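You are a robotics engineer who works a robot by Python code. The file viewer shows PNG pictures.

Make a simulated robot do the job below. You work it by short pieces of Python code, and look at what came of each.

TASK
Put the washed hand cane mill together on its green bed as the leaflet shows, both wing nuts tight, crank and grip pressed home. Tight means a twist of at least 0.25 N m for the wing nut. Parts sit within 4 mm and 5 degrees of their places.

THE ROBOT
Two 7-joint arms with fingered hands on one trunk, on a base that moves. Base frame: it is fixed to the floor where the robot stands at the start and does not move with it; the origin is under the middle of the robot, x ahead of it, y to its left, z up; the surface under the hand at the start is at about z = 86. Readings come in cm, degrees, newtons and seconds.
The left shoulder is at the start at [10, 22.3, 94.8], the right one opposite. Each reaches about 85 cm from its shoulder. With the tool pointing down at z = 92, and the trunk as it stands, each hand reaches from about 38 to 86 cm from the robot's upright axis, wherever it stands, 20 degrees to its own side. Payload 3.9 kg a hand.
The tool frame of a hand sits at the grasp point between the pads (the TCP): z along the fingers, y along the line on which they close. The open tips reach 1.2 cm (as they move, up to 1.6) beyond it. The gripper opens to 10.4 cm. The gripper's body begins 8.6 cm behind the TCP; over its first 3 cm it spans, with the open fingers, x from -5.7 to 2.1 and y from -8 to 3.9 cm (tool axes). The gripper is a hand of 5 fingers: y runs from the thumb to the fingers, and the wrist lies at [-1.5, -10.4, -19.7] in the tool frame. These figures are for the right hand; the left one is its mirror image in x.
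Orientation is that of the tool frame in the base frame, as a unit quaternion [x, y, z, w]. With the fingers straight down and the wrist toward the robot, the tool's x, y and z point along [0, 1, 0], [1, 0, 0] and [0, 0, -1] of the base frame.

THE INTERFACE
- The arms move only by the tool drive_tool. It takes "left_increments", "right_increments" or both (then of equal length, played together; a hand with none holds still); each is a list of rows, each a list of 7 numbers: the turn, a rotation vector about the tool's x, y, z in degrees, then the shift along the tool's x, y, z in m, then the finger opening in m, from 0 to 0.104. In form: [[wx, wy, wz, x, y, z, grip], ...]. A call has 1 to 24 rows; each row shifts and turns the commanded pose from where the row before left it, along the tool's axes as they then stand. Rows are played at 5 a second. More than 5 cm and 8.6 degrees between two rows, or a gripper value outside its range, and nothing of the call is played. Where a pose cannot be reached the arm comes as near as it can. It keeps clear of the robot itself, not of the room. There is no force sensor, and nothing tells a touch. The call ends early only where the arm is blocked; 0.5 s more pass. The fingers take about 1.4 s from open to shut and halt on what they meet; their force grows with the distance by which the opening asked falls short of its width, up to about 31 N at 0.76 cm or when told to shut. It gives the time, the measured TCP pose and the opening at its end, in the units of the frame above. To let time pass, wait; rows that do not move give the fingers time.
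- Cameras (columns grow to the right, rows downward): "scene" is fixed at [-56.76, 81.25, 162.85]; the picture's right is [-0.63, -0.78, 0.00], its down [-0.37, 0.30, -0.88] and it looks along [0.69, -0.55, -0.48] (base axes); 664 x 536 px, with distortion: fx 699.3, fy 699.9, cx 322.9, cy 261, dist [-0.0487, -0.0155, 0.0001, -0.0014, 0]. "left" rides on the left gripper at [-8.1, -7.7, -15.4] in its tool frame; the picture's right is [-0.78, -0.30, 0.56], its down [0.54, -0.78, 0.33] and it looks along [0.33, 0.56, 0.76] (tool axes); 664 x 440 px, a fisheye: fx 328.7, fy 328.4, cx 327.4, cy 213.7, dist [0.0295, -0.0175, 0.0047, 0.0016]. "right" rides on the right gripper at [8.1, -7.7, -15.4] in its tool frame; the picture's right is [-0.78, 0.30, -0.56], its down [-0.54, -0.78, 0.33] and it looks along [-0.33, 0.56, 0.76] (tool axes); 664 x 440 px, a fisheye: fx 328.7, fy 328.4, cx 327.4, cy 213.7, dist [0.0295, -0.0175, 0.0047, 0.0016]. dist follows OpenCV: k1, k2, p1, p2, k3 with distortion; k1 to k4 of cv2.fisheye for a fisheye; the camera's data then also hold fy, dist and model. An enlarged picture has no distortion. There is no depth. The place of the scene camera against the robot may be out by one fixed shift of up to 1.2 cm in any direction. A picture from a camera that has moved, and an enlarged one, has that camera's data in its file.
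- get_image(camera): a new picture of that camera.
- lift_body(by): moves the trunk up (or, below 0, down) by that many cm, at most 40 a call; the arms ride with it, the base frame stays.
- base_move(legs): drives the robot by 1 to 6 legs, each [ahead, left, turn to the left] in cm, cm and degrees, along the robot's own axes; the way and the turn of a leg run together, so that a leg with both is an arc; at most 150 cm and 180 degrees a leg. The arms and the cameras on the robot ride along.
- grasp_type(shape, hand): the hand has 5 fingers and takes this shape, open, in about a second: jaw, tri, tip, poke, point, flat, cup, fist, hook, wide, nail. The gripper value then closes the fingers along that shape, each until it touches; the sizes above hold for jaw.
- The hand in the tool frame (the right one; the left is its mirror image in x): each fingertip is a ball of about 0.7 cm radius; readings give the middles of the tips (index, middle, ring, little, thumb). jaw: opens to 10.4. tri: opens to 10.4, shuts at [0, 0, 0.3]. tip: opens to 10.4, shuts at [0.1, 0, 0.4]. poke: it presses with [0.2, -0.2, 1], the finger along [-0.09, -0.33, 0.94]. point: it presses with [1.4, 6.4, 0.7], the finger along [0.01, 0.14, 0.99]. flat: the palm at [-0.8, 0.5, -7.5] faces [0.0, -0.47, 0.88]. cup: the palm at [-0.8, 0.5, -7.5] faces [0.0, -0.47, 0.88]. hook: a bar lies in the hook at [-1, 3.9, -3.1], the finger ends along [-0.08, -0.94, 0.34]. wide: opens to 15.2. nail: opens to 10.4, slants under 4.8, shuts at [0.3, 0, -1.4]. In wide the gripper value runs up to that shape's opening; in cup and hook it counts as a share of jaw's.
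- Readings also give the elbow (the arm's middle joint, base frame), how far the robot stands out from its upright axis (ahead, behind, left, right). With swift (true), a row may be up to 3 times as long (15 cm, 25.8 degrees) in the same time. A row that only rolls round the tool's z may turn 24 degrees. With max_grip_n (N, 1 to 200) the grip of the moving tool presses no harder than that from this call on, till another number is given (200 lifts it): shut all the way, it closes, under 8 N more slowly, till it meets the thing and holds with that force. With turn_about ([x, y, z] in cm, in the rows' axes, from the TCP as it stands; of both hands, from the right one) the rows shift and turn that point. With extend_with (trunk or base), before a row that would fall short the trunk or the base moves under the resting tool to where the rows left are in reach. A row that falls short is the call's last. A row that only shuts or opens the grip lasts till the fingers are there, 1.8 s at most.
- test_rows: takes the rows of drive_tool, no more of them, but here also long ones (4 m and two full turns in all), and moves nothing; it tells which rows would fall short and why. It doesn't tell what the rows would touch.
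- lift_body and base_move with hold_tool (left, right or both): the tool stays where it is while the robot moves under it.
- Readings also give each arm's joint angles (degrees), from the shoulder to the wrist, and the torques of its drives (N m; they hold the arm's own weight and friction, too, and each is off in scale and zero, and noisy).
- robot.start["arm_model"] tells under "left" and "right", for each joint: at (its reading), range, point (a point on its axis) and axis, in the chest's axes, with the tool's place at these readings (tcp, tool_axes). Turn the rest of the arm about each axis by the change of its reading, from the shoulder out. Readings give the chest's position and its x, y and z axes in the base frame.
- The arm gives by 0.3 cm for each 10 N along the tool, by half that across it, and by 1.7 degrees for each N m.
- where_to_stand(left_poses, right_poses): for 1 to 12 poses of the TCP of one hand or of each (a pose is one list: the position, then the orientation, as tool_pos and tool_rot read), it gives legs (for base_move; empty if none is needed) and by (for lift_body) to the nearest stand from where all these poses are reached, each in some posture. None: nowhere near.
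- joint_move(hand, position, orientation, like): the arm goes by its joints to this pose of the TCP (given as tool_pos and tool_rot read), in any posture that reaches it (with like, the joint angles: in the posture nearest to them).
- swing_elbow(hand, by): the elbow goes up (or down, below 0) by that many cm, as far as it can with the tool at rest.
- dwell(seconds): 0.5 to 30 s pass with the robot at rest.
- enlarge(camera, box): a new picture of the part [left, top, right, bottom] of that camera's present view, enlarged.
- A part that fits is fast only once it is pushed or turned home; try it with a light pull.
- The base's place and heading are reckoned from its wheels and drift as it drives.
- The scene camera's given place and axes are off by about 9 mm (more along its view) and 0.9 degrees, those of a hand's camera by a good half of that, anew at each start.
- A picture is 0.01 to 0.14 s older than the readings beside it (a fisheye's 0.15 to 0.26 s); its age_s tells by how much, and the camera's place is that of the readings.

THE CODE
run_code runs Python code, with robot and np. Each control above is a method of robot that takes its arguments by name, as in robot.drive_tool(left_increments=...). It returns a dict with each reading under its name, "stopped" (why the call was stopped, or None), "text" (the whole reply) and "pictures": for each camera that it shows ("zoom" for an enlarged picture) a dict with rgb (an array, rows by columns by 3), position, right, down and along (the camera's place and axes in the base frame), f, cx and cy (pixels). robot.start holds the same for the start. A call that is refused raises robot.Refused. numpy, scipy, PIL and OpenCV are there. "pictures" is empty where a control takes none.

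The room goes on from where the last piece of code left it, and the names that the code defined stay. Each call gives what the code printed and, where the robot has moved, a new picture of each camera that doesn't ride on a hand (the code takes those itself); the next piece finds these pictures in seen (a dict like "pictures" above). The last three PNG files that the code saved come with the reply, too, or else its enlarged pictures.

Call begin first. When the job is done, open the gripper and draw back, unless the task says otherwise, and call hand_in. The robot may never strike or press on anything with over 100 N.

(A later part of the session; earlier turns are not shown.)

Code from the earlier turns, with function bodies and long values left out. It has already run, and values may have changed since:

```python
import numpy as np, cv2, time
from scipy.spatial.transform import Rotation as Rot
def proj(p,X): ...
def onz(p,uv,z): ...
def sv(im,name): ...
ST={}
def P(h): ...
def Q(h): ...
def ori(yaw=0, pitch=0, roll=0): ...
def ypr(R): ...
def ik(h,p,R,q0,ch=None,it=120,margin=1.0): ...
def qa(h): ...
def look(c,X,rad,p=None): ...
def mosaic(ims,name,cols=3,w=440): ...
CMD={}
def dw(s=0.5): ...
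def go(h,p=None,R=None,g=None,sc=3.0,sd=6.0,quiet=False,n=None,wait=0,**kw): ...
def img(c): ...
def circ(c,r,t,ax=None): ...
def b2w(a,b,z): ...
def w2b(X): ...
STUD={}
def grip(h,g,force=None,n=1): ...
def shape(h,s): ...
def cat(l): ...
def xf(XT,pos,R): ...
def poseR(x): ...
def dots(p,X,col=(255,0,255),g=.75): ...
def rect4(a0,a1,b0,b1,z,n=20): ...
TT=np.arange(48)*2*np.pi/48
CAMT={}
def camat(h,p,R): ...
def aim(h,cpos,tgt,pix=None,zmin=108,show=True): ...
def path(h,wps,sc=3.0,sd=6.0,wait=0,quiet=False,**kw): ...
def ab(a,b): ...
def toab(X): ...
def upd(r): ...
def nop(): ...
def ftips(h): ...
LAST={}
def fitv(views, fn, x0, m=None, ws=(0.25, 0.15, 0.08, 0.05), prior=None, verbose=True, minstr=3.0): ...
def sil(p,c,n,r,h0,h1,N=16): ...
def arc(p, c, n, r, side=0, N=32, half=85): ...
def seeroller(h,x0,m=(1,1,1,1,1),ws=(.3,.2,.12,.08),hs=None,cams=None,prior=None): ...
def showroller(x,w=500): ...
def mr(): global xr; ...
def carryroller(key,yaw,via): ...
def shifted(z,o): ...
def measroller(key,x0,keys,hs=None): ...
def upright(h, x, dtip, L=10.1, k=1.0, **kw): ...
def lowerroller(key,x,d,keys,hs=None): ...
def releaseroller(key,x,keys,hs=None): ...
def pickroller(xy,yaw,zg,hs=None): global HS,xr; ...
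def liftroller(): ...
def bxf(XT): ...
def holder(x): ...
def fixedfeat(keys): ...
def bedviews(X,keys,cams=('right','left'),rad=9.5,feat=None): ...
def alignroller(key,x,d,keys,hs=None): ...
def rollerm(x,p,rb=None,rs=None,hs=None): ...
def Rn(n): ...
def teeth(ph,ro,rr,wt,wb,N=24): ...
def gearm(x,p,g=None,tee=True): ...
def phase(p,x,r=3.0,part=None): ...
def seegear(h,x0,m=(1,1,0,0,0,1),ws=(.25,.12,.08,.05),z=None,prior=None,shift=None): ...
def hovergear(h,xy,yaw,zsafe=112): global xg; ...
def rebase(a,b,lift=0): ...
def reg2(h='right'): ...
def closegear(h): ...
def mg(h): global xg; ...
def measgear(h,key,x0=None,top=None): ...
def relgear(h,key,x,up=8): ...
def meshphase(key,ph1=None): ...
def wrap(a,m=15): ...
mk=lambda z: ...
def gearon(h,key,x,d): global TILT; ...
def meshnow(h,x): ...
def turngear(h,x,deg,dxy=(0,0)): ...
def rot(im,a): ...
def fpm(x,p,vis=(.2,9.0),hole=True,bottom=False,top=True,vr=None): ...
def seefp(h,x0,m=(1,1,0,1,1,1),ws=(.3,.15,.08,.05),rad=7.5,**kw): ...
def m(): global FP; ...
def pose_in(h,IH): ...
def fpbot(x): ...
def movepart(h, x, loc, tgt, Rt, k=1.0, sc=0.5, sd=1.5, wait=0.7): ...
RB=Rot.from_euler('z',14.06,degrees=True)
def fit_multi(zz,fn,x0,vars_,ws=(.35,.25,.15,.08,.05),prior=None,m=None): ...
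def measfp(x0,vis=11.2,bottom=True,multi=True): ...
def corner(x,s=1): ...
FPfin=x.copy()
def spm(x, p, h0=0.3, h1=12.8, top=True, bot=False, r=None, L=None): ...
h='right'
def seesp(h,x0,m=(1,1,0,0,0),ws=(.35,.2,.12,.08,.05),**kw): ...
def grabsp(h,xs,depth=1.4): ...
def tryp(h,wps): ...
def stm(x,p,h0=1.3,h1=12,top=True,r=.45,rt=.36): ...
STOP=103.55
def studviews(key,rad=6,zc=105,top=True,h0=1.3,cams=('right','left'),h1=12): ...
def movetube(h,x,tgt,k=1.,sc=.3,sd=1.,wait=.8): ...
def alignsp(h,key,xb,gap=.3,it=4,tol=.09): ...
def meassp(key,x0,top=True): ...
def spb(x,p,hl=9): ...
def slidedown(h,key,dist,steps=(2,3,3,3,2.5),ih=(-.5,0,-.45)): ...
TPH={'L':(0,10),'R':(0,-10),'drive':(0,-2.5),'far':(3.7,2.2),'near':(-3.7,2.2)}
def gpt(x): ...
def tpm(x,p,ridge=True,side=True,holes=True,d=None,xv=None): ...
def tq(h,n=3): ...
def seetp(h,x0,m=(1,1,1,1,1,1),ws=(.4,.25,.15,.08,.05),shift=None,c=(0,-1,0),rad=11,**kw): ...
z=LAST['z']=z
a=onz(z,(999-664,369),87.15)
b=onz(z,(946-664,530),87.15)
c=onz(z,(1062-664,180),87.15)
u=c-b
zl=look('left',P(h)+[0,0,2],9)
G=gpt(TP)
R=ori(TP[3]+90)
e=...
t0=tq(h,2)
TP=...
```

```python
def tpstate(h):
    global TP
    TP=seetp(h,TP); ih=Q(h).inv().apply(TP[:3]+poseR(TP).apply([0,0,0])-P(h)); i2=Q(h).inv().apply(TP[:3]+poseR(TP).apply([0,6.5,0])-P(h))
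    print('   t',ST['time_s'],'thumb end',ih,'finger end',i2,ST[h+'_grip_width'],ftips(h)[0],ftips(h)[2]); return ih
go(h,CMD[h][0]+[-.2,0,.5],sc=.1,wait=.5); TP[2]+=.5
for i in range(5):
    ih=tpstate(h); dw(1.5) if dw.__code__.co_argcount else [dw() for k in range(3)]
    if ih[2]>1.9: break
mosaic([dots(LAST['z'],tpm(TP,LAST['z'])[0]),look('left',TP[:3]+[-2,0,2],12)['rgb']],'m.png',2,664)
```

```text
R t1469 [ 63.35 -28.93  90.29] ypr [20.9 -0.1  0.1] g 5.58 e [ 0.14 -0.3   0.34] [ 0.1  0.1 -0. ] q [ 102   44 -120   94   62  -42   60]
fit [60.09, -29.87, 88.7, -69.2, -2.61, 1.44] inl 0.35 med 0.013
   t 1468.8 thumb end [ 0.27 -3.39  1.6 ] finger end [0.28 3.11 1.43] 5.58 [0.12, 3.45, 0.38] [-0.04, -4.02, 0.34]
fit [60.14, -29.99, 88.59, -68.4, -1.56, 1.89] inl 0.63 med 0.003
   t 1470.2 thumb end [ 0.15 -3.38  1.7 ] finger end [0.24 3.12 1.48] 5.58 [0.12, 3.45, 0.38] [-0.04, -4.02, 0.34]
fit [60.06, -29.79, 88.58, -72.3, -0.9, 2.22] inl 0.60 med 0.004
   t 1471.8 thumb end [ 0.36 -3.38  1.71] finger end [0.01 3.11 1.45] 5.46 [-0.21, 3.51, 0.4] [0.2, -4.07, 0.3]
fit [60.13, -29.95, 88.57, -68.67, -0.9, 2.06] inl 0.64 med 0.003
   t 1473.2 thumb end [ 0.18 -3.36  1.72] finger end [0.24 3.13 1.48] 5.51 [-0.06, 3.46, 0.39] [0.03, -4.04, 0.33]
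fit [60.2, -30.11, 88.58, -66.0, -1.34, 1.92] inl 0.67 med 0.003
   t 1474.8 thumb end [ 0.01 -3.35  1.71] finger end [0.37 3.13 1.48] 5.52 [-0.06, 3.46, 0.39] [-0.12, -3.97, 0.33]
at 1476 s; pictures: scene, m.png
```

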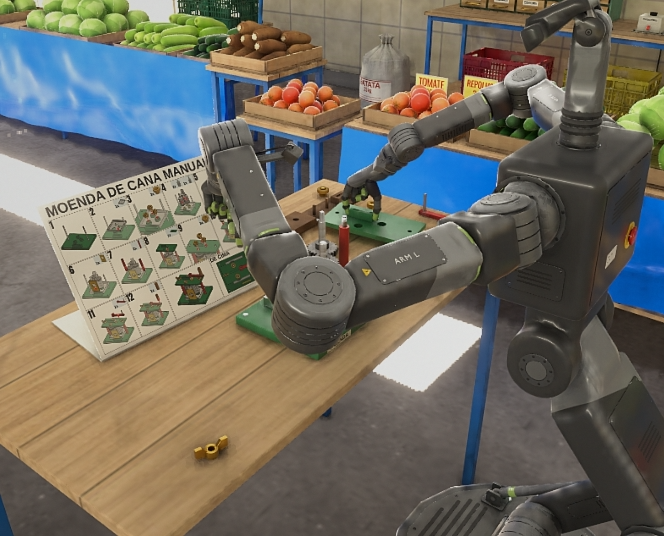

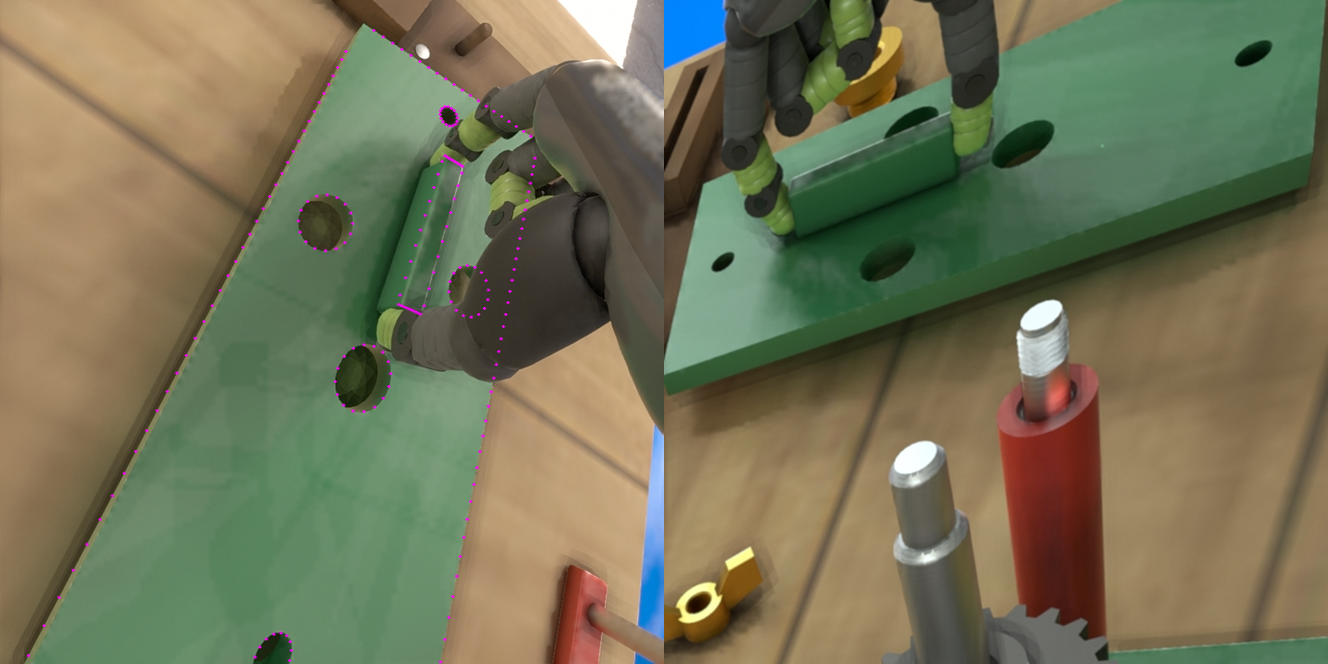

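```python
def tpquick(h,n=6):
    global TP
    out=[]
    for i in range(n):
        z=look(h,TP[:3]+poseR(TP).apply([0,-1,0]),11); LAST['z']=z; x0=TP.copy()
        TP=fitv([z],lambda x,p:tpm(x,p,xv=x0,ridge=False),x0,ws=(.9,.6,.4,.25,.15,.08,.05),prior=[.4,.4,.3,4,2,2],verbose=False)
        ih=Q(h).inv().apply(TP[:3]-P(h)); print('   t %.1f'%ST['time_s'],TP[3:].round(1),ih.round(2),round(fitv.inl,2),ST[h+'_grip_width'],ftips(h)[0],ftips(h)[2]); dw()
        if ih[2]>2.0: break
go(h,CMD[h][0]+[0,0,-.45],sc=.15,wait=.5); TP[2]-=.45
grip(h,.050,force=23); tpquick(h,8)
nop()
```

```text
R t1478 [ 63.25 -28.86  89.6 ] ypr [20.9 -0.1  0.1] g 5.61 e [ 0.04 -0.23  0.1 ] [ 0.1  0.1 -0. ] q [ 100   43 -119   93   60  -42   61]
   t 1478.5 [-67.   -1.8   2.2] [ 0.1  -3.37  1.67] 0.64 5.68 [0.23, 3.51, 0.51] [0.06, -4.0, 0.22]
   t 1479.0 [-70.5  -1.8   2.6] [ 0.26 -3.37  1.7 ] 0.62 5.88 [0.06, 3.49, 0.39] [0.11, -4.04, 0.35]
   t 1479.5 [-70.5  -2.    2.7] [ 0.25 -3.38  1.71] 0.63 5.88 [0.06, 3.49, 0.39] [0.11, -4.04, 0.35]
   t 1480.0 [-70.2  -2.2   2.5] [ 0.21 -3.38  1.69] 0.62 5.71 [0.06, 3.49, 0.39] [0.11, -4.04, 0.35]
   t 1480.5 [-70.1  -2.3   2.6] [ 0.21 -3.37  1.69] 0.63 5.88 [0.06, 3.49, 0.39] [0.11, -4.04, 0.35]
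   t 1481.1 [-68.8  -2.5   2.5] [ 0.07 -3.37  1.69] 0.62 5.9 [0.06, 3.49, 0.39] [-0.1, -3.98, 0.25]
   t 1481.6 [-68.8  -2.4   2.5] [ 0.06 -3.38  1.69] 0.62 5.9 [0.06, 3.49, 0.39] [-0.1, -3.98, 0.25]
   t 1482.1 [-68.8  -2.6   2.5] [ 0.06 -3.37  1.69] 0.62 5.9 [0.06, 3.49, 0.39] [-0.1, -3.98, 0.25]
at 1483 s; pictures: scene, n.png
```

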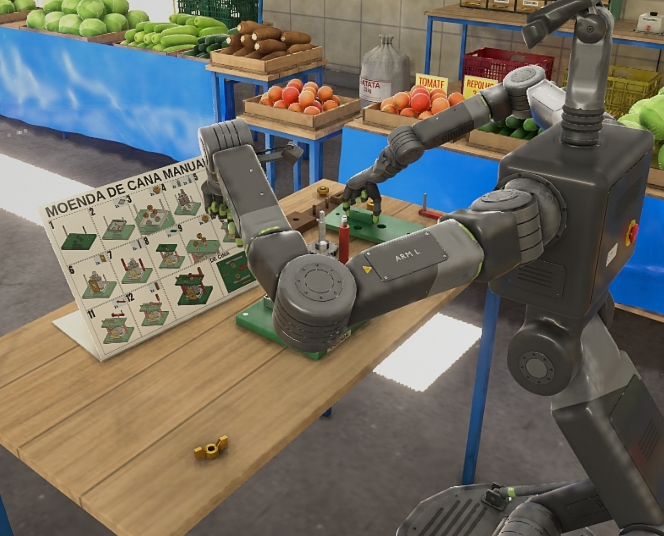

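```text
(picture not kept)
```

```python
IHt=(Q(h).inv().apply(TP[:3]-P(h)),Q(h).inv()*poseR(TP))
go(h,CMD[h][0]+[-.5,-.1,1.2],sc=.3,wait=.5); TP=pose_in(h,IHt); tpquick(h,1)
def tcp_for(c,yaw,z):  # TCP for plate centre c and plate yaw
    R=ori(yaw+90); return np.r_[c[:2]+Rot.from_euler('z',yaw,degrees=True).apply([0,3.35,0])[:2],z],R
zc=CMD[h][0][2]
for c,y in [(ab(47,-42),-69),(ab(46.5,-41),-45),(ab(46,-40),-15),(ab(45,-38),14)]:
    p,R=tcp_for(c,y,zc); go(h,p,R,sc=1,sd=3,wait=.5); TP=pose_in(h,IHt); tpquick(h,2)
    IHt=(Q(h).inv().apply(TP[:3]-P(h)),Q(h).inv()*poseR(TP))
    if IHt[0][2]>1.95: break
sv(dots(LAST['z'],tpm(TP,LAST['z'])[0]),'m.png')
```

```text
R t1484 [ 62.59 -28.89  90.97] ypr [20.9 -0.1  0.1] g 5.9 e [-0.12 -0.17  0.27] [ 0.1  0.1 -0. ] q [ 102   44 -119   95   61  -43   61]
   t 1484.5 [-69.6  -2.6   2.6] [ 0.02 -3.34  1.67] 0.61 5.9 [0.06, 3.49, 0.39] [-0.02, -3.95, 0.35]
R t1487 [ 58.82 -28.14  90.94] ypr [20.9 -0.1  0.1] g 5.9 e [-0.11 -0.02  0.24] [ 0.1  0.1 -0.1] q [ 104   46 -120  104   56  -47   69]
   t 1486.7 [-69.1  -2.4   2.5] [-0.06 -3.14  1.66] 0.6 5.9 [0.06, 3.49, 0.39] [-0.02, -3.95, 0.35]
   t 1487.2 [-69.1  -2.4   2.5] [-0.06 -3.13  1.67] 0.58 5.9 [0.06, 3.49, 0.39] [-0.02, -3.95, 0.35]
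R t1490 [ 57.44 -26.27  90.89] ypr [44.5 -0.   0.1] g 5.89 e [ 0.   -0.17  0.19] [ 0.   0.1 -0.5] q [ 106   46 -123  102   73  -32   35]
   t 1490.5 [-45.2  -2.8   2.7] [ 0.05 -3.24  1.58] 0.6 5.89 [0.06, 3.49, 0.39] [-0.02, -3.95, 0.35]
   t 1491.0 [-45.2  -2.6   2.7] [ 0.06 -3.23  1.57] 0.59 5.89 [0.06, 3.49, 0.39] [-0.02, -3.95, 0.35]
R t1495 [ 55.24 -24.38  90.96] ypr [74.8  0.2  0.1] g 5.85 e [0.03 0.01 0.26] [ 0.2  0.1 -0.2] q [ 100   47 -114   95  109  -36  -24]
   t 1494.8 [-15.   -2.    2.9] [ 0.08 -3.39  1.78] 0.6 5.85 [0.06, 3.49, 0.39] [-0.02, -3.95, 0.35]
   t 1495.3 [-14.9  -3.4   2.9] [ 0.05 -3.39  1.78] 0.6 5.85 [0.06, 3.49, 0.39] [-0.02, -3.95, 0.35]
R t1499 [ 52.16 -22.81  91.07] ypr [104.   -0.1   0.1] g 5.88 e [ 0.08 -0.13  0.37] [-0.1  0.1  0. ] q [  92   43 -103   88  123  -54  -60]
   t 1498.8 [13.6 -2.4  2.8] [ 0.09 -3.34  1.79] 0.6 5.88 [0.06, 3.49, 0.39] [0.07, -3.96, 0.27]
   t 1499.3 [13.9 -2.8  2.7] [ 0.04 -3.34  1.79] 0.58 5.88 [0.06, 3.49, 0.39] [0.07, -3.96, 0.27]
at 1500 s; pictures: scene, m.png
```

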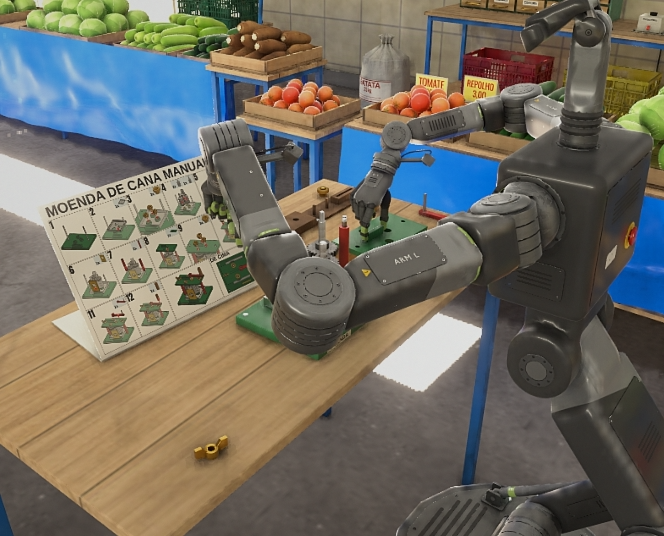

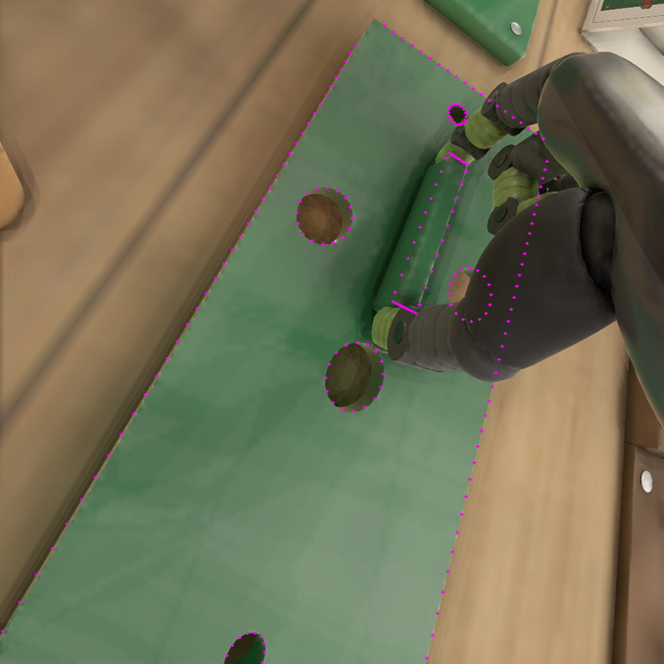

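```python
print(CAMT['left'])
cands=[]
for ca,cb,cz in [(20,28,103),(26,32,103),(18,22,103),(24,28,105),(30,36,103),(22,24,104)]:
    for pix in [(500,150),(470,100),(540,200)]:
        cp=np.r_[ab(ca,cb),cz]; r=aim('left',cp,b2w(.84,3,102.5),pix=pix,zmin=93,show=False)
        if r:
            q,e,m,el=ik('left',r[0],r[1],qa('left'),it=100); cands.append((cp,r)); print(len(cands)-1,(ca,cb,cz),pix,toab(r[0]).round(1),ypr(r[1]).round(),q.round(),round(m),toab(el).round())
nop()
```

```text
(array([ -8.02,  -7.96, -15.57]), array([[-0.77, -0.3 ,  0.56],
       [ 0.54, -0.78,  0.33],
       [ 0.34,  0.56,  0.76]]))
0 (20, 28, 103) (500, 150) [ 35.6  19.4 110.2] [-91.  44.  71.] [ 162.  128. -139.  101.  152.  -67. -118.] 8 [-6. 28. 99.]
1 (20, 28, 103) (470, 100) [ 37.8  21.4 106.2] [-71.  46.  51.] [ 158.  125. -140.  100.  146.  -59. -108.] 7 [ -6.  29. 101.]
2 (20, 28, 103) (540, 200) [ 26.9  14.2 114.5] [-115.    9.   99.] [ 160.  134. -130.  111.  157.  -84. -150.] 7 [-8. 26. 98.]
3 (26, 32, 103) (500, 150) [40.8 21.2 97.2] [ -8.  47. -42.] [ 14.  40.  29.  70. 119. -89. -51.] 26 [ 6. 23. 95.]
4 (26, 32, 103) (470, 100) [40.4 21.5 95.7] [-21.  43. -28.] [ 13.  46.  23.  70. 119. -89. -59.] 26 [ 6. 25. 96.]
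5 (26, 32, 103) (540, 200) [41.9 22.1 98.7] [  8.  49. -55.] [ 15.  35.  35.  71. 117. -86. -45.] 29 [ 7. 21. 93.]
6 (18, 22, 103) (500, 150) [ 36.6  17.7 105.3] [-50.  60.  31.] [ 156.  135. -140.  110.  143.  -49.  -92.] 7 [-9. 26. 97.]
7 (18, 22, 103) (470, 100) [ 36.9  18.6 103.2] [-46.  51.  30.] [ 150.  130. -139.  112.  138.  -43.  -91.] 8 [-10.  27. 100.]
8 (18, 22, 103) (540, 200) [ 36.1  17.7 107.9] [-57.  70.  37.] [ 162.  140. -140.  108.  148.  -52.  -93.] 7 [-8. 23. 95.]
9 (24, 28, 105) (500, 150) [ 33.3  14.4 114.9] [-109.   11.   92.] [ 162.  123. -138.  108.  155.  -73. -149.] 8 [ -5.  29. 102.]
10 (24, 28, 105) (470, 100) [ 37.3  17.1 113.6] [-97.  19.  84.] [ 160.  121. -138.  106.  151.  -62. -140.] 9 [ -5.  30. 103.]
11 (24, 28, 105) (540, 200) [25.6 12.6 93.5] [ 21. -45. -89.] [ 118.  120. -138.  112.  138.  -50.   37.] 9 [-14.  30. 110.]
12 (30, 36, 103) (500, 150) [43.1 23.3 96.9] [-14.  45. -44.] [  31.   46.   15.   47.  120. -100.  -58.] 15 [12. 25. 99.]
13 (30, 36, 103) (470, 100) [42.9 23.7 95.8] [-29.  43. -27.] [  33.   50.    7.   47.  121. -100.  -69.] 15 [ 12.  26. 101.]
14 (30, 36, 103) (540, 200) [42.6 23.7 95.4] [  8.  31. -65.] [ 23.  42.  24.  53. 116. -93. -36.] 22 [10. 24. 96.]
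15 (22, 24, 104) (500, 150) [ 36.4  14.4 112.4] [-96.  33.  79.] [ 162.  126. -141.  111.  150.  -59. -127.] 6 [ -5.  28. 100.]
16 (22, 24, 104) (470, 100) [ 37.8  15.9 111.5] [-87.  28.  77.] [ 156.  125. -138.  114.  145.  -50. -127.] 9 [ -7.  29. 101.]
17 (22, 24, 104) (540, 200) [ 29.6  10.2 115. ] [-114.   10.   97.] [ 161.  131. -136.  117.  154.  -74. -149.] 9 [-6. 27. 99.]
at 1500 s; pictures: n.png
```

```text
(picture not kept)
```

```python
import itertools
res=[]; qL=qa('left'); tg=[b2w(.84,10,103),b2w(.84,-10,103),b2w(-5.2,12,105),b2w(6.8,12,105),b2w(.84,10,95)]
for yaw,pit,rol in itertools.product((-50,-35,-20,-5),(15,30,45),(-20,0,20)):
    R=ori(yaw,pit,rol)
    for ca,cb in [(22,26),(28,28),(20,20),(26,22)]:
        cp=np.r_[ab(ca,cb),103.5]; p=cp-R.apply(CAMT['left'][0]); pa=toab(p)
        if p[2]<91 or pa[1]<17: continue
        cam=camat('left',p,R); px=np.array([np.ravel(proj(cam,np.array([t])))[:2] for t in tg])
        if px[:,1].min()<45 or px[:,0].max()>620 or ((px[:,0]<390)&(px[:,1]>120)).any(): continue
        q,e,m,el=ik('left',p,R,qL,it=80)
        if e<.05 and m>10: res.append((np.abs(q-qL).sum(),(yaw,pit,rol),(ca,cb),p,R,q,m,px[0],el))
res.sort(key=lambda r:r[0])
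for r in res[:10]: print(r[1],r[2],toab(r[3]).round(1),r[5].round(),round(r[6]),r[7].round(),toab(r[8]).round())
print(len(res)); nop()
```

```text
0
at 1500 s; pictures: n.png
```

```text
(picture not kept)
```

```python
res=[]
for yaw,pit,rol in itertools.product((-65,-50,-35,-20,-5),(15,30,45),(-40,-20,0,20,40)):
    R=ori(yaw,pit,rol)
    for ca,cb in [(22,28),(28,32),(16,20),(20,36)]:
        cp=np.r_[ab(ca,cb),103.5]; p=cp-R.apply(CAMT['left'][0]); pa=toab(p)
        if p[2]<90 or pa[1]<15: continue
        cam=camat('left',p,R); px=np.array([np.ravel(proj(cam,np.array([t])))[:2] for t in tg])
        bad=(px[:,1].min()<25)+2*(px[:,0].max()>640)+4*((px[:,0]<380)&(px[:,1]>130)).any()
        if bad: continue
        q,e,m,el=ik('left',p,R,qL,it=80)
        res.append((np.abs(q-qL).sum()+100*(e>.05)+100*(m<10),(yaw,pit,rol),(ca,cb),p,R,q,m,px[0],el,e))
res.sort(key=lambda r:r[0])
for r in res[:12]: print(r[1],r[2],toab(r[3]).round(1),r[5].round(),round(r[6]),r[7].round(),toab(r[8]).round(),round(r[9],2))
print(len(res),ori(0,20,0).apply([0,0,1]),ori(0,0,20).apply([0,0,1])); nop()
```

```text
(-5, 30, -40) (28, 32) [41.3 23.3 92.7] [ 11.  50.  18.  68. 118. -80. -46.] 35 [511.  75.] [ 4. 27. 98.] 0.0
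(-20, 30, -40) (28, 32) [38.6 20.2 92.7] [ 15.  52.   8.  66. 124. -90. -52.] 25 [421.  73.] [ 6. 27. 99.] 0.0
(-20, 45, -20) (28, 32) [44.1 23.8 96.8] [ 17.  47.  21.  68. 118. -82. -63.] 33 [499.  83.] [ 7. 26. 97.] 0.0
(-5, 45, -40) (28, 32) [43.5 22.6 97. ] [ 16.  43.  25.  67. 118. -83. -52.] 32 [516. 137.] [ 7. 24. 96.] 0.0
(-35, 45, -20) (28, 32) [41.4 19.9 96.8] [ 20.  49.  13.  66. 124. -92. -66.] 23 [416. 113.] [ 8. 26. 99.] 0.0
(-50, 45, 0) (28, 32) [42.5 20.5 98.1] [ 21.  51.  12.  68. 124. -90. -77.] 25 [406. 102.] [ 8. 27. 99.] 0.0
(-5, 45, -20) (16, 20) [33.7 16.2 96.8] [ 142.  132. -141.  114.  133.  -40.  -62.] 6 [395. 122.] [-13.  27. 101.] 0.0
(-20, 45, 0) (16, 20) [34.3 17.3 98.1] [ 138.  128. -138.  116.  134.  -37.  -72.] 9 [388. 116.] [-13.  28. 103.] 0.0
(-5, 30, -40) (20, 36) [33.3 27.3 92.7] [ 63.  91. -98.  67. 163. -74. -86.] 1 [457.  72.] [  1.  34. 117.] 14.57
(-5, 30, -40) (22, 28) [35.3 19.3 92.7] [  78.   92. -110.   84.  163.  -57.  -87.] 1 [427.  73.] [  0.  34. 117.] 13.31
(-5, 45, -40) (20, 36) [35.5 26.6 97. ] [ 51.  90. -84.  62. 163. -83. -94.] 1 [463. 141.] [  1.  34. 117.] 20.21
(-5, 45, -20) (20, 36) [37.7 32.2 96.8] [ 167.  124. -146.   74.  136.  -67.  -69.] 1 [532.  71.] [ -4.  29. 101.] 0.0
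20 [ 0.34  0.   -0.94] [ 0.    0.34 -0.94]
at 1500 s; pictures: n.png
```

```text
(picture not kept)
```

```python
res=[]; tg=[b2w(.84,10,103),b2w(-5.2,12,105),b2w(6.8,12,105),b2w(.84,10,95)]
for yaw,pit,rol in itertools.product((-65,-50,-35,-20),(15,25,35,45),(-15,0,15,30)):
    R=ori(yaw,pit,rol)
    for ca,cb,cz in [(26,28,109),(30,30,109),(22,24,109),(26,34,111)]:
        cp=np.r_[ab(ca,cb),cz]; p=cp-R.apply(CAMT['left'][0]); pa=toab(p)
        if p[2]<90 or pa[1]<15: continue
        cam=camat('left',p,R); px=np.array([np.ravel(proj(cam,np.array([t])))[:2] for t in tg])
        bad=(px[:,1].min()<25)+2*(px[:,0].max()>640)+4*((px[:,0]<380)&(px[:,1]>130)).any()
        if bad: continue
        q,e,m,el=ik('left',p,R,qL,it=80)
        res.append((np.abs(q-qL).sum()+100*(e>.05)+100*(m<10),(yaw,pit,rol),(ca,cb,cz),p,R,q,m,px[0],el,e))
res.sort(key=lambda r:r[0])
for r in res[:12]: print(r[1],r[2],toab(r[3]).round(1),r[5].round(),round(r[6]),r[7].round(),toab(r[8]).round(),round(r[9],2))
print(len(res),qL); nop()
```

```text
(-50, 15, 15) (22, 24, 109) [37.4 19.2 98.5] [ 71.  97. -78. 105. 137. -46. -81.] 27 [300.  76.] [ -2.  34. 119.] 0.0
(-35, 25, -15) (26, 28, 109) [38.3 19.5 96.9] [ 28.  86. -38.  85. 154. -62. -75.] 10 [372.  75.] [  2.  34. 116.] 0.0
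(-35, 35, -15) (30, 30, 109) [43.5 20.1 99.5] [ 25.  57.   3.  72. 122. -84. -60.] 31 [448. 107.] [  8.  29. 102.] 0.0
(-50, 25, 0) (26, 28, 109) [39.3 19.1 98.3] [ 29.  85. -34.  87. 148. -64. -83.] 16 [343.  88.] [  3.  34. 115.] 0.0
(-50, 25, 0) (26, 34, 111) [ 39.3  25.1 100.3] [ 28.  81. -23.  74. 142. -78. -83.] 22 [372.  75.] [  4.  33. 114.] 0.0
(-50, 35, 0) (30, 30, 109) [ 44.   19.6 100.8] [ 28.  59.   0.  73. 123. -85. -71.] 30 [421. 102.] [  9.  29. 104.] 0.0
(-20, 35, -15) (30, 30, 109) [45.6 23.9 99.5] [ 17.  59.   9.  74. 119. -71. -55.] 44 [530.  81.] [  6.  29. 102.] 0.0
(-35, 25, -15) (26, 34, 111) [38.3 25.5 98.9] [ 23.  82. -22.  72. 147. -77. -72.] 17 [404.  71.] [  3.  34. 114.] 0.0
(-35, 25, 0) (22, 24, 109) [37.1 18.8 98.3] [ 85.  98. -96. 102. 150. -44. -78.] 14 [357.  79.] [ -3.  34. 118.] 0.0
(-20, 45, -15) (30, 30, 109) [ 46.8  23.2 102.5] [ 21.  50.  18.  74. 116. -75. -56.] 40 [553. 128.] [ 8. 27. 99.] 0.0
(-35, 45, 0) (30, 30, 109) [ 47.   22.7 103.6] [ 23.  52.  15.  74. 117. -76. -65.] 39 [528. 105.] [  8.  27. 100.] 0.0
(-35, 45, -15) (30, 30, 109) [ 44.4  19.  102.5] [ 26.  50.  12.  71. 121. -86. -60.] 29 [472. 157.] [  9.  27. 100.] 0.0
47 [ 76.5  71.8 -50.6 102.   98.4 -78.7 -12. ]
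at 1500 s; pictures: n.png
```

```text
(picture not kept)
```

```python
RL=ori(-42,18,10)
path('left',[(np.r_[ab(39,22),109],ori(-30)),(np.r_[ab(37,21),104],RL),(np.r_[ab(37,21),99],RL)],wait=.5)
tpquick(h,2)
# level the plate with the hand, then rise
IHt=(Q(h).inv().apply(TP[:3]-P(h)),Q(h).inv()*poseR(TP))
TP=movepart(h,TP,np.zeros(3),TP[:3]+[0,0,1.0],RB,sc=.4,sd=.7,wait=.6); tpquick(h,3)
mosaic([dots(LAST['z'],tpm(TP,LAST['z'])[0]),img('left')['rgb']],'m.png',2,664)
```

```text
L t1504 [30.87 29.47 98.95] ypr [-42.   18.1   9.8] g 3.76 e [ 0.08  0.11 -0.05] [-0.2  0.1 -0.1] q [ 61  99 -71 103 145 -43 -81]
   t 1503.9 [13.9 -2.7  2.7] [ 0.12 -3.28  1.81] 0.58 5.88 [0.06, 3.49, 0.39] [0.07, -3.96, 0.27]
   t 1504.4 [13.9 -2.8  2.7] [ 0.13 -3.28  1.8 ] 0.58 5.88 [0.06, 3.49, 0.39] [0.07, -3.96, 0.27]
   t 1507.1 [14.6 -1.2  0.3] [-0.12 -3.26  1.83] 0.51 5.9 [0.06, 3.49, 0.39] [-0.06, -3.98, 0.39]
   t 1507.6 [14.5 -1.1  0.3] [-0.12 -3.28  1.83] 0.54 5.9 [0.06, 3.49, 0.39] [-0.06, -3.98, 0.39]
   t 1508.1 [14.5 -1.5  0.3] [-0.13 -3.28  1.83] 0.52 5.9 [0.06, 3.49, 0.39] [-0.06, -3.98, 0.39]
at 1509 s; pictures: scene, m.png
```

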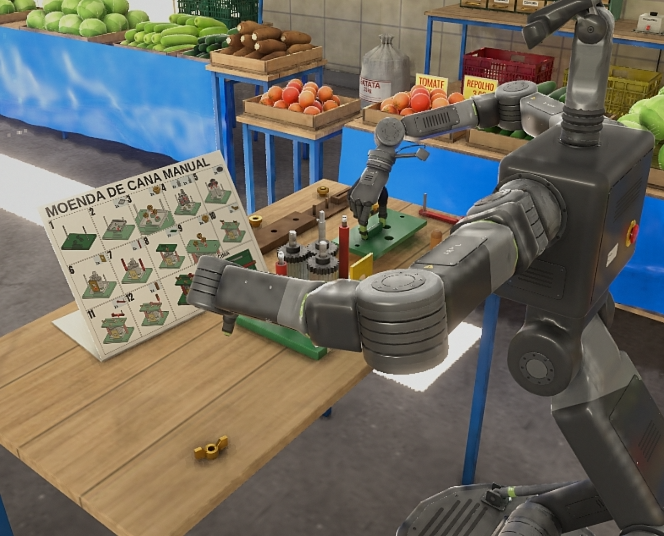

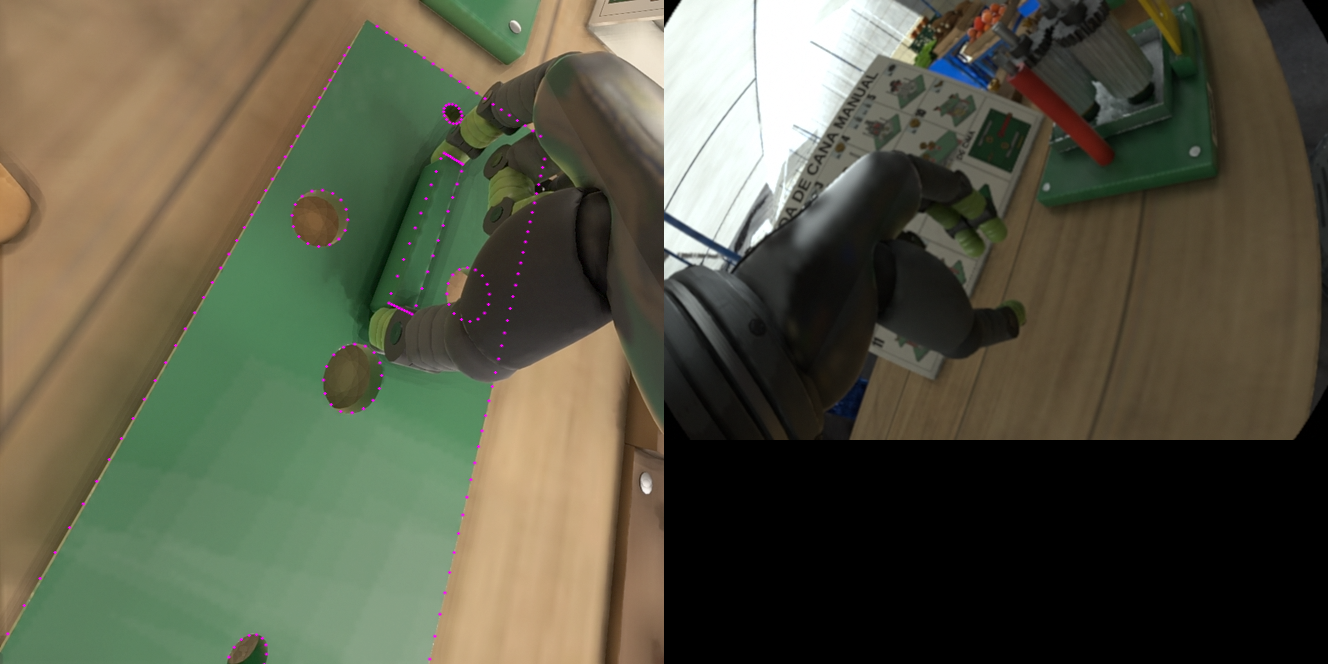

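```python
RL=ori(-44,23,13); path('left',[(np.r_[ab(38,21),102],RL)],wait=.5)
IHt=(Q(h).inv().apply(TP[:3]-P(h)),Q(h).inv()*poseR(TP))
TGT=b2w(.84,0,102.33); off=CMD[h][0]-TP[:3]; Rc=CMD[h][1]
print(tryp(h,[(np.r_[TP[:2],109.7]+off,Rc),(np.r_[TGT[:2],109.7]+off,Rc),(TGT+off,Rc)]))
go(h,np.r_[TP[:2],99]+off,sc=1,wait=.5); TP=pose_in(h,IHt); tpquick(h,1)
go(h,np.r_[TP[:2]*0+CMD[h][0][:2],109.7+off[2]],sc=1,wait=.5); TP=pose_in(h,IHt); tpquick(h,1)
if Q(h).inv().apply(TP[:3]-P(h))[2]<2.0:
    go(h,np.r_[TGT[:2],109.7]+off,sc=1.2,wait=.7); TP=pose_in(h,IHt); tpquick(h,2)
mosaic([dots(LAST['z'],tpm(TP,LAST['z'])[0]),img('left')['rgb']],'m.png',2,664)
```

```text
L t1510 [ 31.79  29.53 101.88] ypr [-44.3  23.1  13.1] g 3.76 e [ 0.03 -0.07 -0.12] [ 0.  -0.1 -0.2] q [ 64 100 -71 102 151 -44 -87]
every row is in reach
R t1513 [ 51.93 -22.72 100.65] ypr [104.1  -2.6   2.9] g 5.63 e [-0.19 -0.12  0.17] [ 0.1  0.1 -0.1] q [ 102   41 -101   86  126  -65  -53]
   t 1513.0 [14.1 -1.5  0.3] [-0.23 -3.14  1.76] 0.45 5.63 [-0.13, 3.61, 0.35] [-0.09, -3.95, 0.32]
R t1517 [ 52.14 -22.71 111.25] ypr [104.1  -2.6   2.9] g 5.63 e [ 0.02 -0.11  0.07] [ 0.1  0.1 -0.1] q [110  39 -96  81 130 -77 -49]
   t 1517.4 [14.4 -2.1  0.3] [-0.29 -3.29  1.61] 0.54 5.63 [-0.13, 3.61, 0.35] [-0.09, -3.95, 0.32]
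R t1525 [ 38.91   7.9  111.55] ypr [104.1  -2.6   2.9] g 5.71 e [-0.07  0.12  0.37] [ 0.1  0.1 -0.1] q [110  -4 -94  65 124 -62 -24]
   t 1525.2 [14.4 -2.9  0.6] [-0.2  -3.39  1.81] 0.55 5.71 [-0.13, 3.61, 0.35] [-0.22, -4.0, 0.25]
   t 1525.7 [14.8 -3.1  0.7] [-0.25 -3.4   1.82] 0.52 5.75 [-0.13, 3.61, 0.35] [-0.22, -4.0, 0.25]
at 1526 s; pictures: scene, m.png
```

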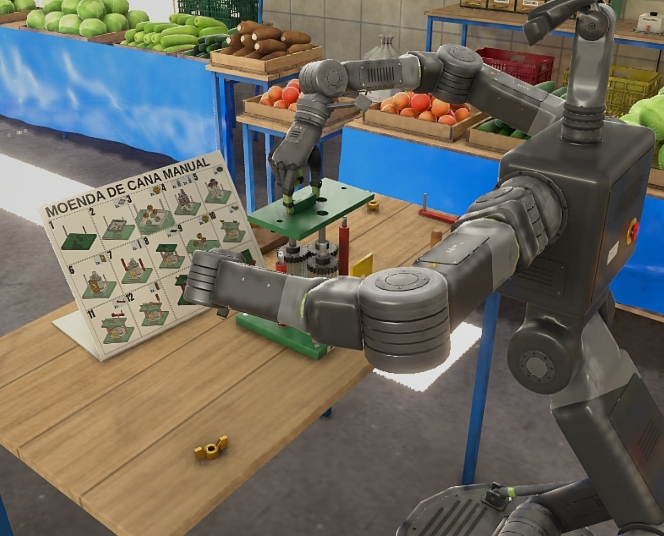

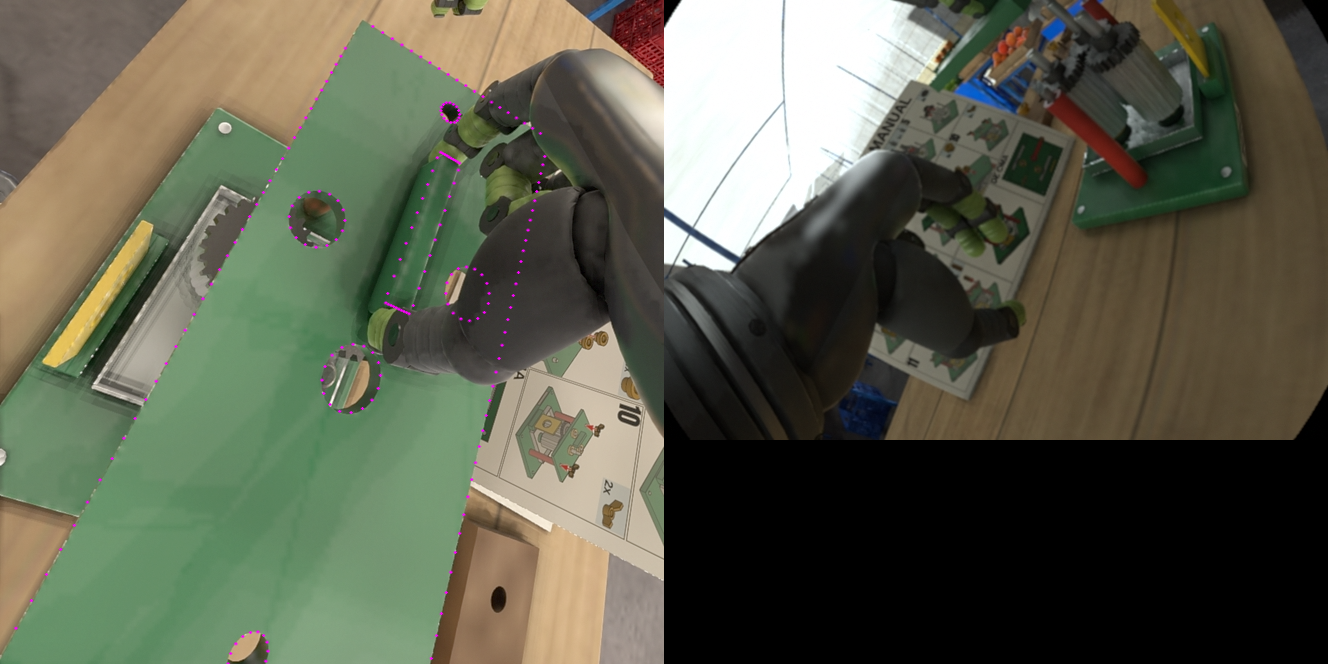

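```python
FTOP=xf(rect4(-.29,.29,-3.45,3.45,0,14),FPfin[:3],poseR(FPfin))
def millfeat(x,p,left=False):
    b=fixedfeat(())(np.zeros(3)); l=[b,FTOP]
    if left:
        n=np.array([0,0,1.]); c=np.r_[STUD['L'][:2],0]
        l+=[sil(p,c,n,1.05,88.3,101,30),sil(p,c,n,.475,101.4,102.4,8),arc(p,c+[0,0,88.03],n,1.05,-1,12)]
    X,T=cat(l); return X+x[:3],T
def meastp(x0,useleft=True,rad=13.5):
    p=img(h); z=look(h,x0[:3]+poseR(x0).apply([-2,0,-2]),rad,p); zb=look(h,b2w(-7,0,92),12,p)
    o=fitv([zb],millfeat,np.zeros(3),ws=(.4,.25,.15,.08,.05),prior=[.25,.25,.25],verbose=False); print('  right off',o.round(2),round(fitv.inl,2))
    z=shifted(z,o); zz=[z]; x0=np.array(x0); LAST['o']=o; LAST['zb']=shifted(zb,o)
    x=fitv(zz,lambda x,p:tpm(x,p,xv=x0,ridge=False),x0,ws=(.7,.4,.25,.15,.08,.05),prior=[.4,.4,.3,3,2,2],verbose=False); rep(x,'R only')
    ims=[dots(z,np.vstack([tpm(x,z)[0],millfeat(np.zeros(3),z)[0]]))]
    if useleft:
        p=img('left'); zb=look('left',b2w(-1,7,95),12,p); zl=look('left',b2w(0,10,103),8,p)
        o=fitv([zb],lambda x,p:millfeat(x,p,True),np.zeros(3),ws=(.4,.25,.15,.08,.05),prior=[.25,.25,.25],verbose=False); print('  left off',o.round(2),round(fitv.inl,2))
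        zl=shifted(zl,o); LAST['zl']=zl; zz.append(zl); x1=x.copy()
        x=fitv(zz,lambda x,p:tpm(x,p,xv=x1,ridge=False,holes=p is z),x,ws=(.25,.15,.08,.05),prior=[.3,.3,.3,2,2,2],verbose=False); rep(x,'both')
        ims.append(dots(zl,np.vstack([tpm(x,zl)[0],millfeat(np.zeros(3),zl,True)[0],circ(np.r_[STUD['L'][:2],STOP],.39,TT[::3])[0]])))
    mosaic(ims,'m.png',2,664); return x
def hole(x,k,dz=-1.12): return x[:3]+poseR(x).apply([*TPH[k],dz])
def rep(x,nm=''):
    print('  ',nm,'ypr',x[3:].round(1),'L',(w2b(hole(x,'L'))-[.84,10,STOP]).round(2),'R',(w2b(hole(x,'R'))-[.84,-10,STOP]).round(2),round(fitv.inl,2))
TP=meastp(TP)
```

```text
right off [ 0.1  -0.1   0.18] 0.38
   R only ypr [14.7 -2.5  0.6] L [-0.09  0.2   5.15] R [0.16 0.21 4.93] 0.52
  left off [-0.1  -0.06  0.09] 0.52
   both ypr [14.7 -2.9  0.7] L [-0.08  0.2   5.16] R [0.15 0.21 4.91] 0.33
at 1526 s; pictures: m.png
```

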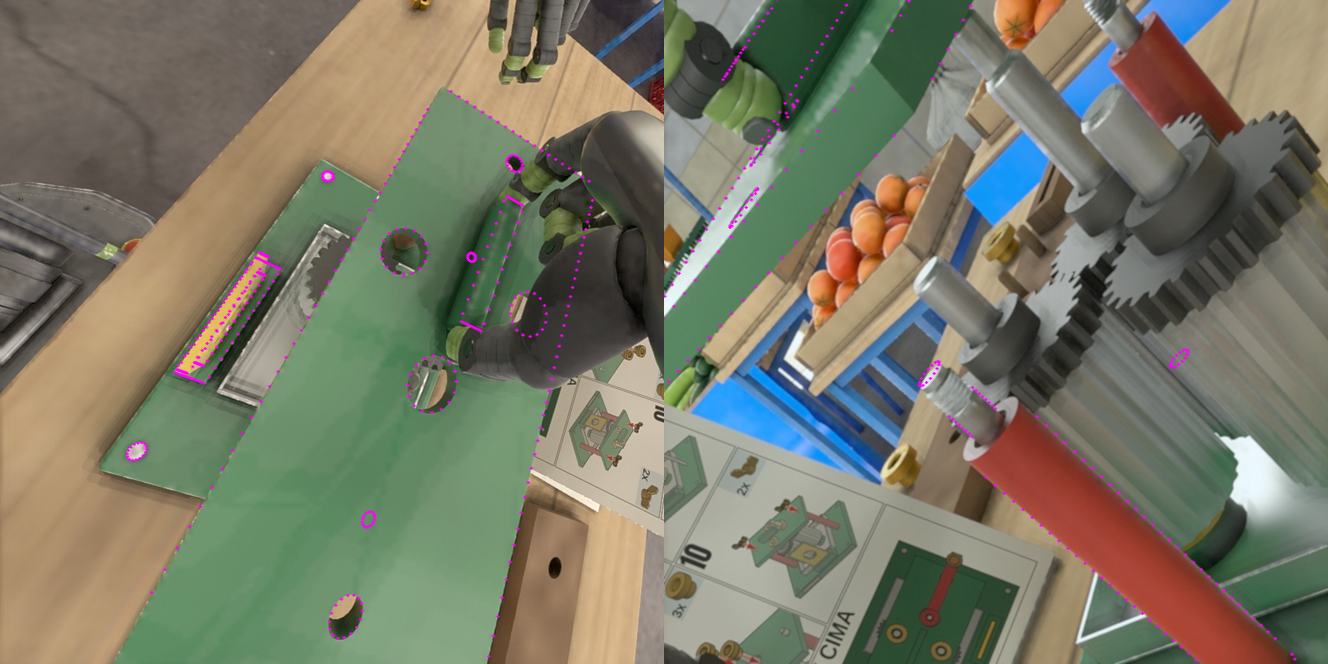

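```python
CB=np.array([0,0,-1.12])
def tptarget(dz,roll=0,yaw=14.06,pitch=None): return b2w(.84,0,STOP+dz),Rot.from_euler('ZYX',[yaw,TP[4] if pitch is None else pitch,roll],degrees=True)
t,Rt=tptarget(3.9,0.5,pitch=-1.5); TP=movepart(h,TP,CB,t,Rt,sc=.3,sd=.5,wait=.8); TP=meastp(TP)
e=w2b(hole(TP,'drive'))[:2]-[.84,-2.5]
if np.linalg.norm(e)<.3:
    t,Rt=tptarget(1.0,0.5); TP=movepart(h,TP,CB,t,Rt,sc=.3,sd=.5,wait=.8); TP=meastp(TP)
print(ftips(h),ST[h+'_grip_width'])
```

```text
right off [ 0.02  0.02 -0.01] 0.35
   R only ypr [13.5 -1.5  0.6] L [ 0.11 -0.07  4.  ] R [-0.06 -0.07  3.78] 0.57
  left off [-0.1  -0.06  0.08] 0.53
   both ypr [13.5 -1.8  0.7] L [ 0.12 -0.07  4.02] R [-0.07 -0.07  3.79] 0.4
  right off [ 0.02 -0.04  0.03] 0.38
   R only ypr [15.1 -2.4  0.4] L [0.05 0.01 1.03] R [0.42 0.02 0.89] 0.57
  left off [-0.11 -0.05  0.09] 0.48
   both ypr [15.1 -1.7  0.4] L [0.06 0.01 1.02] R [0.44 0.02 0.87] 0.42
[[-0.11, 3.56, 0.42], [-0.87, -0.33, -5.83], [-0.23, -3.99, 0.32]] 5.7
at 1532 s; pictures: scene, m.png
```

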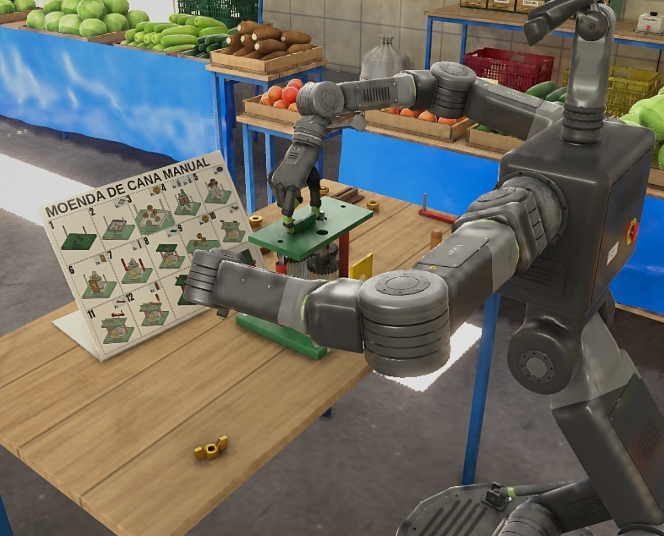

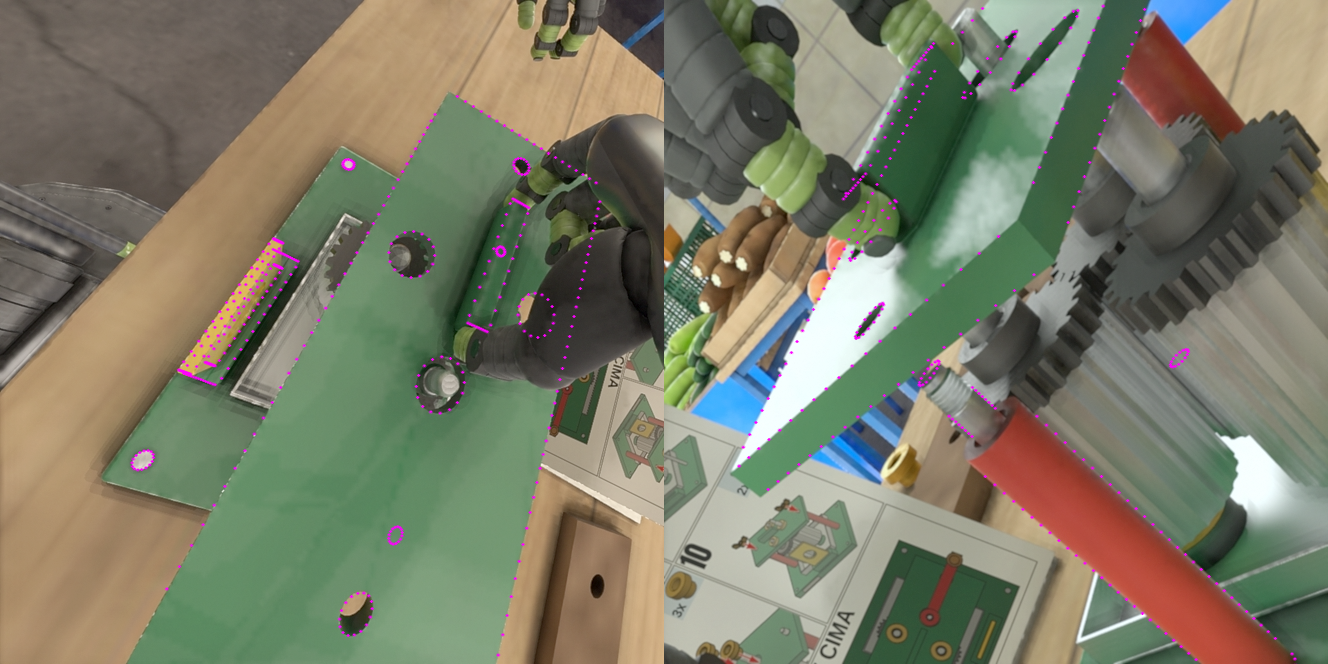

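```python
HL=np.array([0,10,-1.12])
def errs(x): return w2b(hole(x,'L'))-[.84,10,STOP], w2b(hole(x,'R'))-[.84,-10,STOP]
Rt=Rot.from_euler('ZYX',[14.2,TP[4],-1.4],degrees=True)
TP=movepart(h,TP,HL,b2w(.84,10,STOP+.25),Rt,sc=.15,sd=.35,wait=.8); TP=meastp(TP)
for i in range(4):
    eL,eR=errs(TP)
    if np.linalg.norm(eL[:2])<.08 and abs(eR[0])<.25: break
    Rt=Rot.from_euler('ZYX',[TP[3]+.5*(14.06-TP[3]),TP[4],TP[5]],degrees=True)
    TP=movepart(h,TP,HL,b2w(.84+.35*eL[0],10+.35*eL[1],STOP+.15),Rt,sc=.08,sd=.3,wait=.6); TP=meastp(TP)
print(ftips(h),ST[h+'_grip_width'])
```

```text
right off [ 0.11 -0.07  0.04] 0.33
   R only ypr [13.2 -1.6 -1. ] L [0.01 0.08 0.36] R [-0.29  0.09  0.7 ] 0.46
  left off [-0.12 -0.05  0.1 ] 0.49
   both ypr [13.2 -1.5 -1.1] L [0.02 0.09 0.35] R [-0.3   0.09  0.72] 0.4
  right off [0.12 0.04 0.08] 0.41
   R only ypr [13.1 -2.  -1. ] L [ 0.07 -0.    0.08] R [-0.26  0.    0.42] 0.48
  left off [-0.09 -0.06  0.08] 0.49
   both ypr [13.1 -2.1 -1. ] L [0.07 0.   0.08] R [-0.26  0.01  0.42] 0.39
  right off [-0.   -0.11  0.09] 0.34
   R only ypr [13.8 -1.6 -1.3] L [ 0.04 -0.06  0.2 ] R [-0.08 -0.05  0.65] 0.6
  left off [-0.09 -0.06  0.08] 0.46
   both ypr [13.7 -1.7 -1.2] L [ 0.06 -0.05  0.19] R [-0.07 -0.05  0.62] 0.46
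[[-0.11, 3.56, 0.42], [-0.87, -0.33, -5.83], [-0.09, -3.95, 0.3]] 5.7
at 1537 s; pictures: scene, m.png
```

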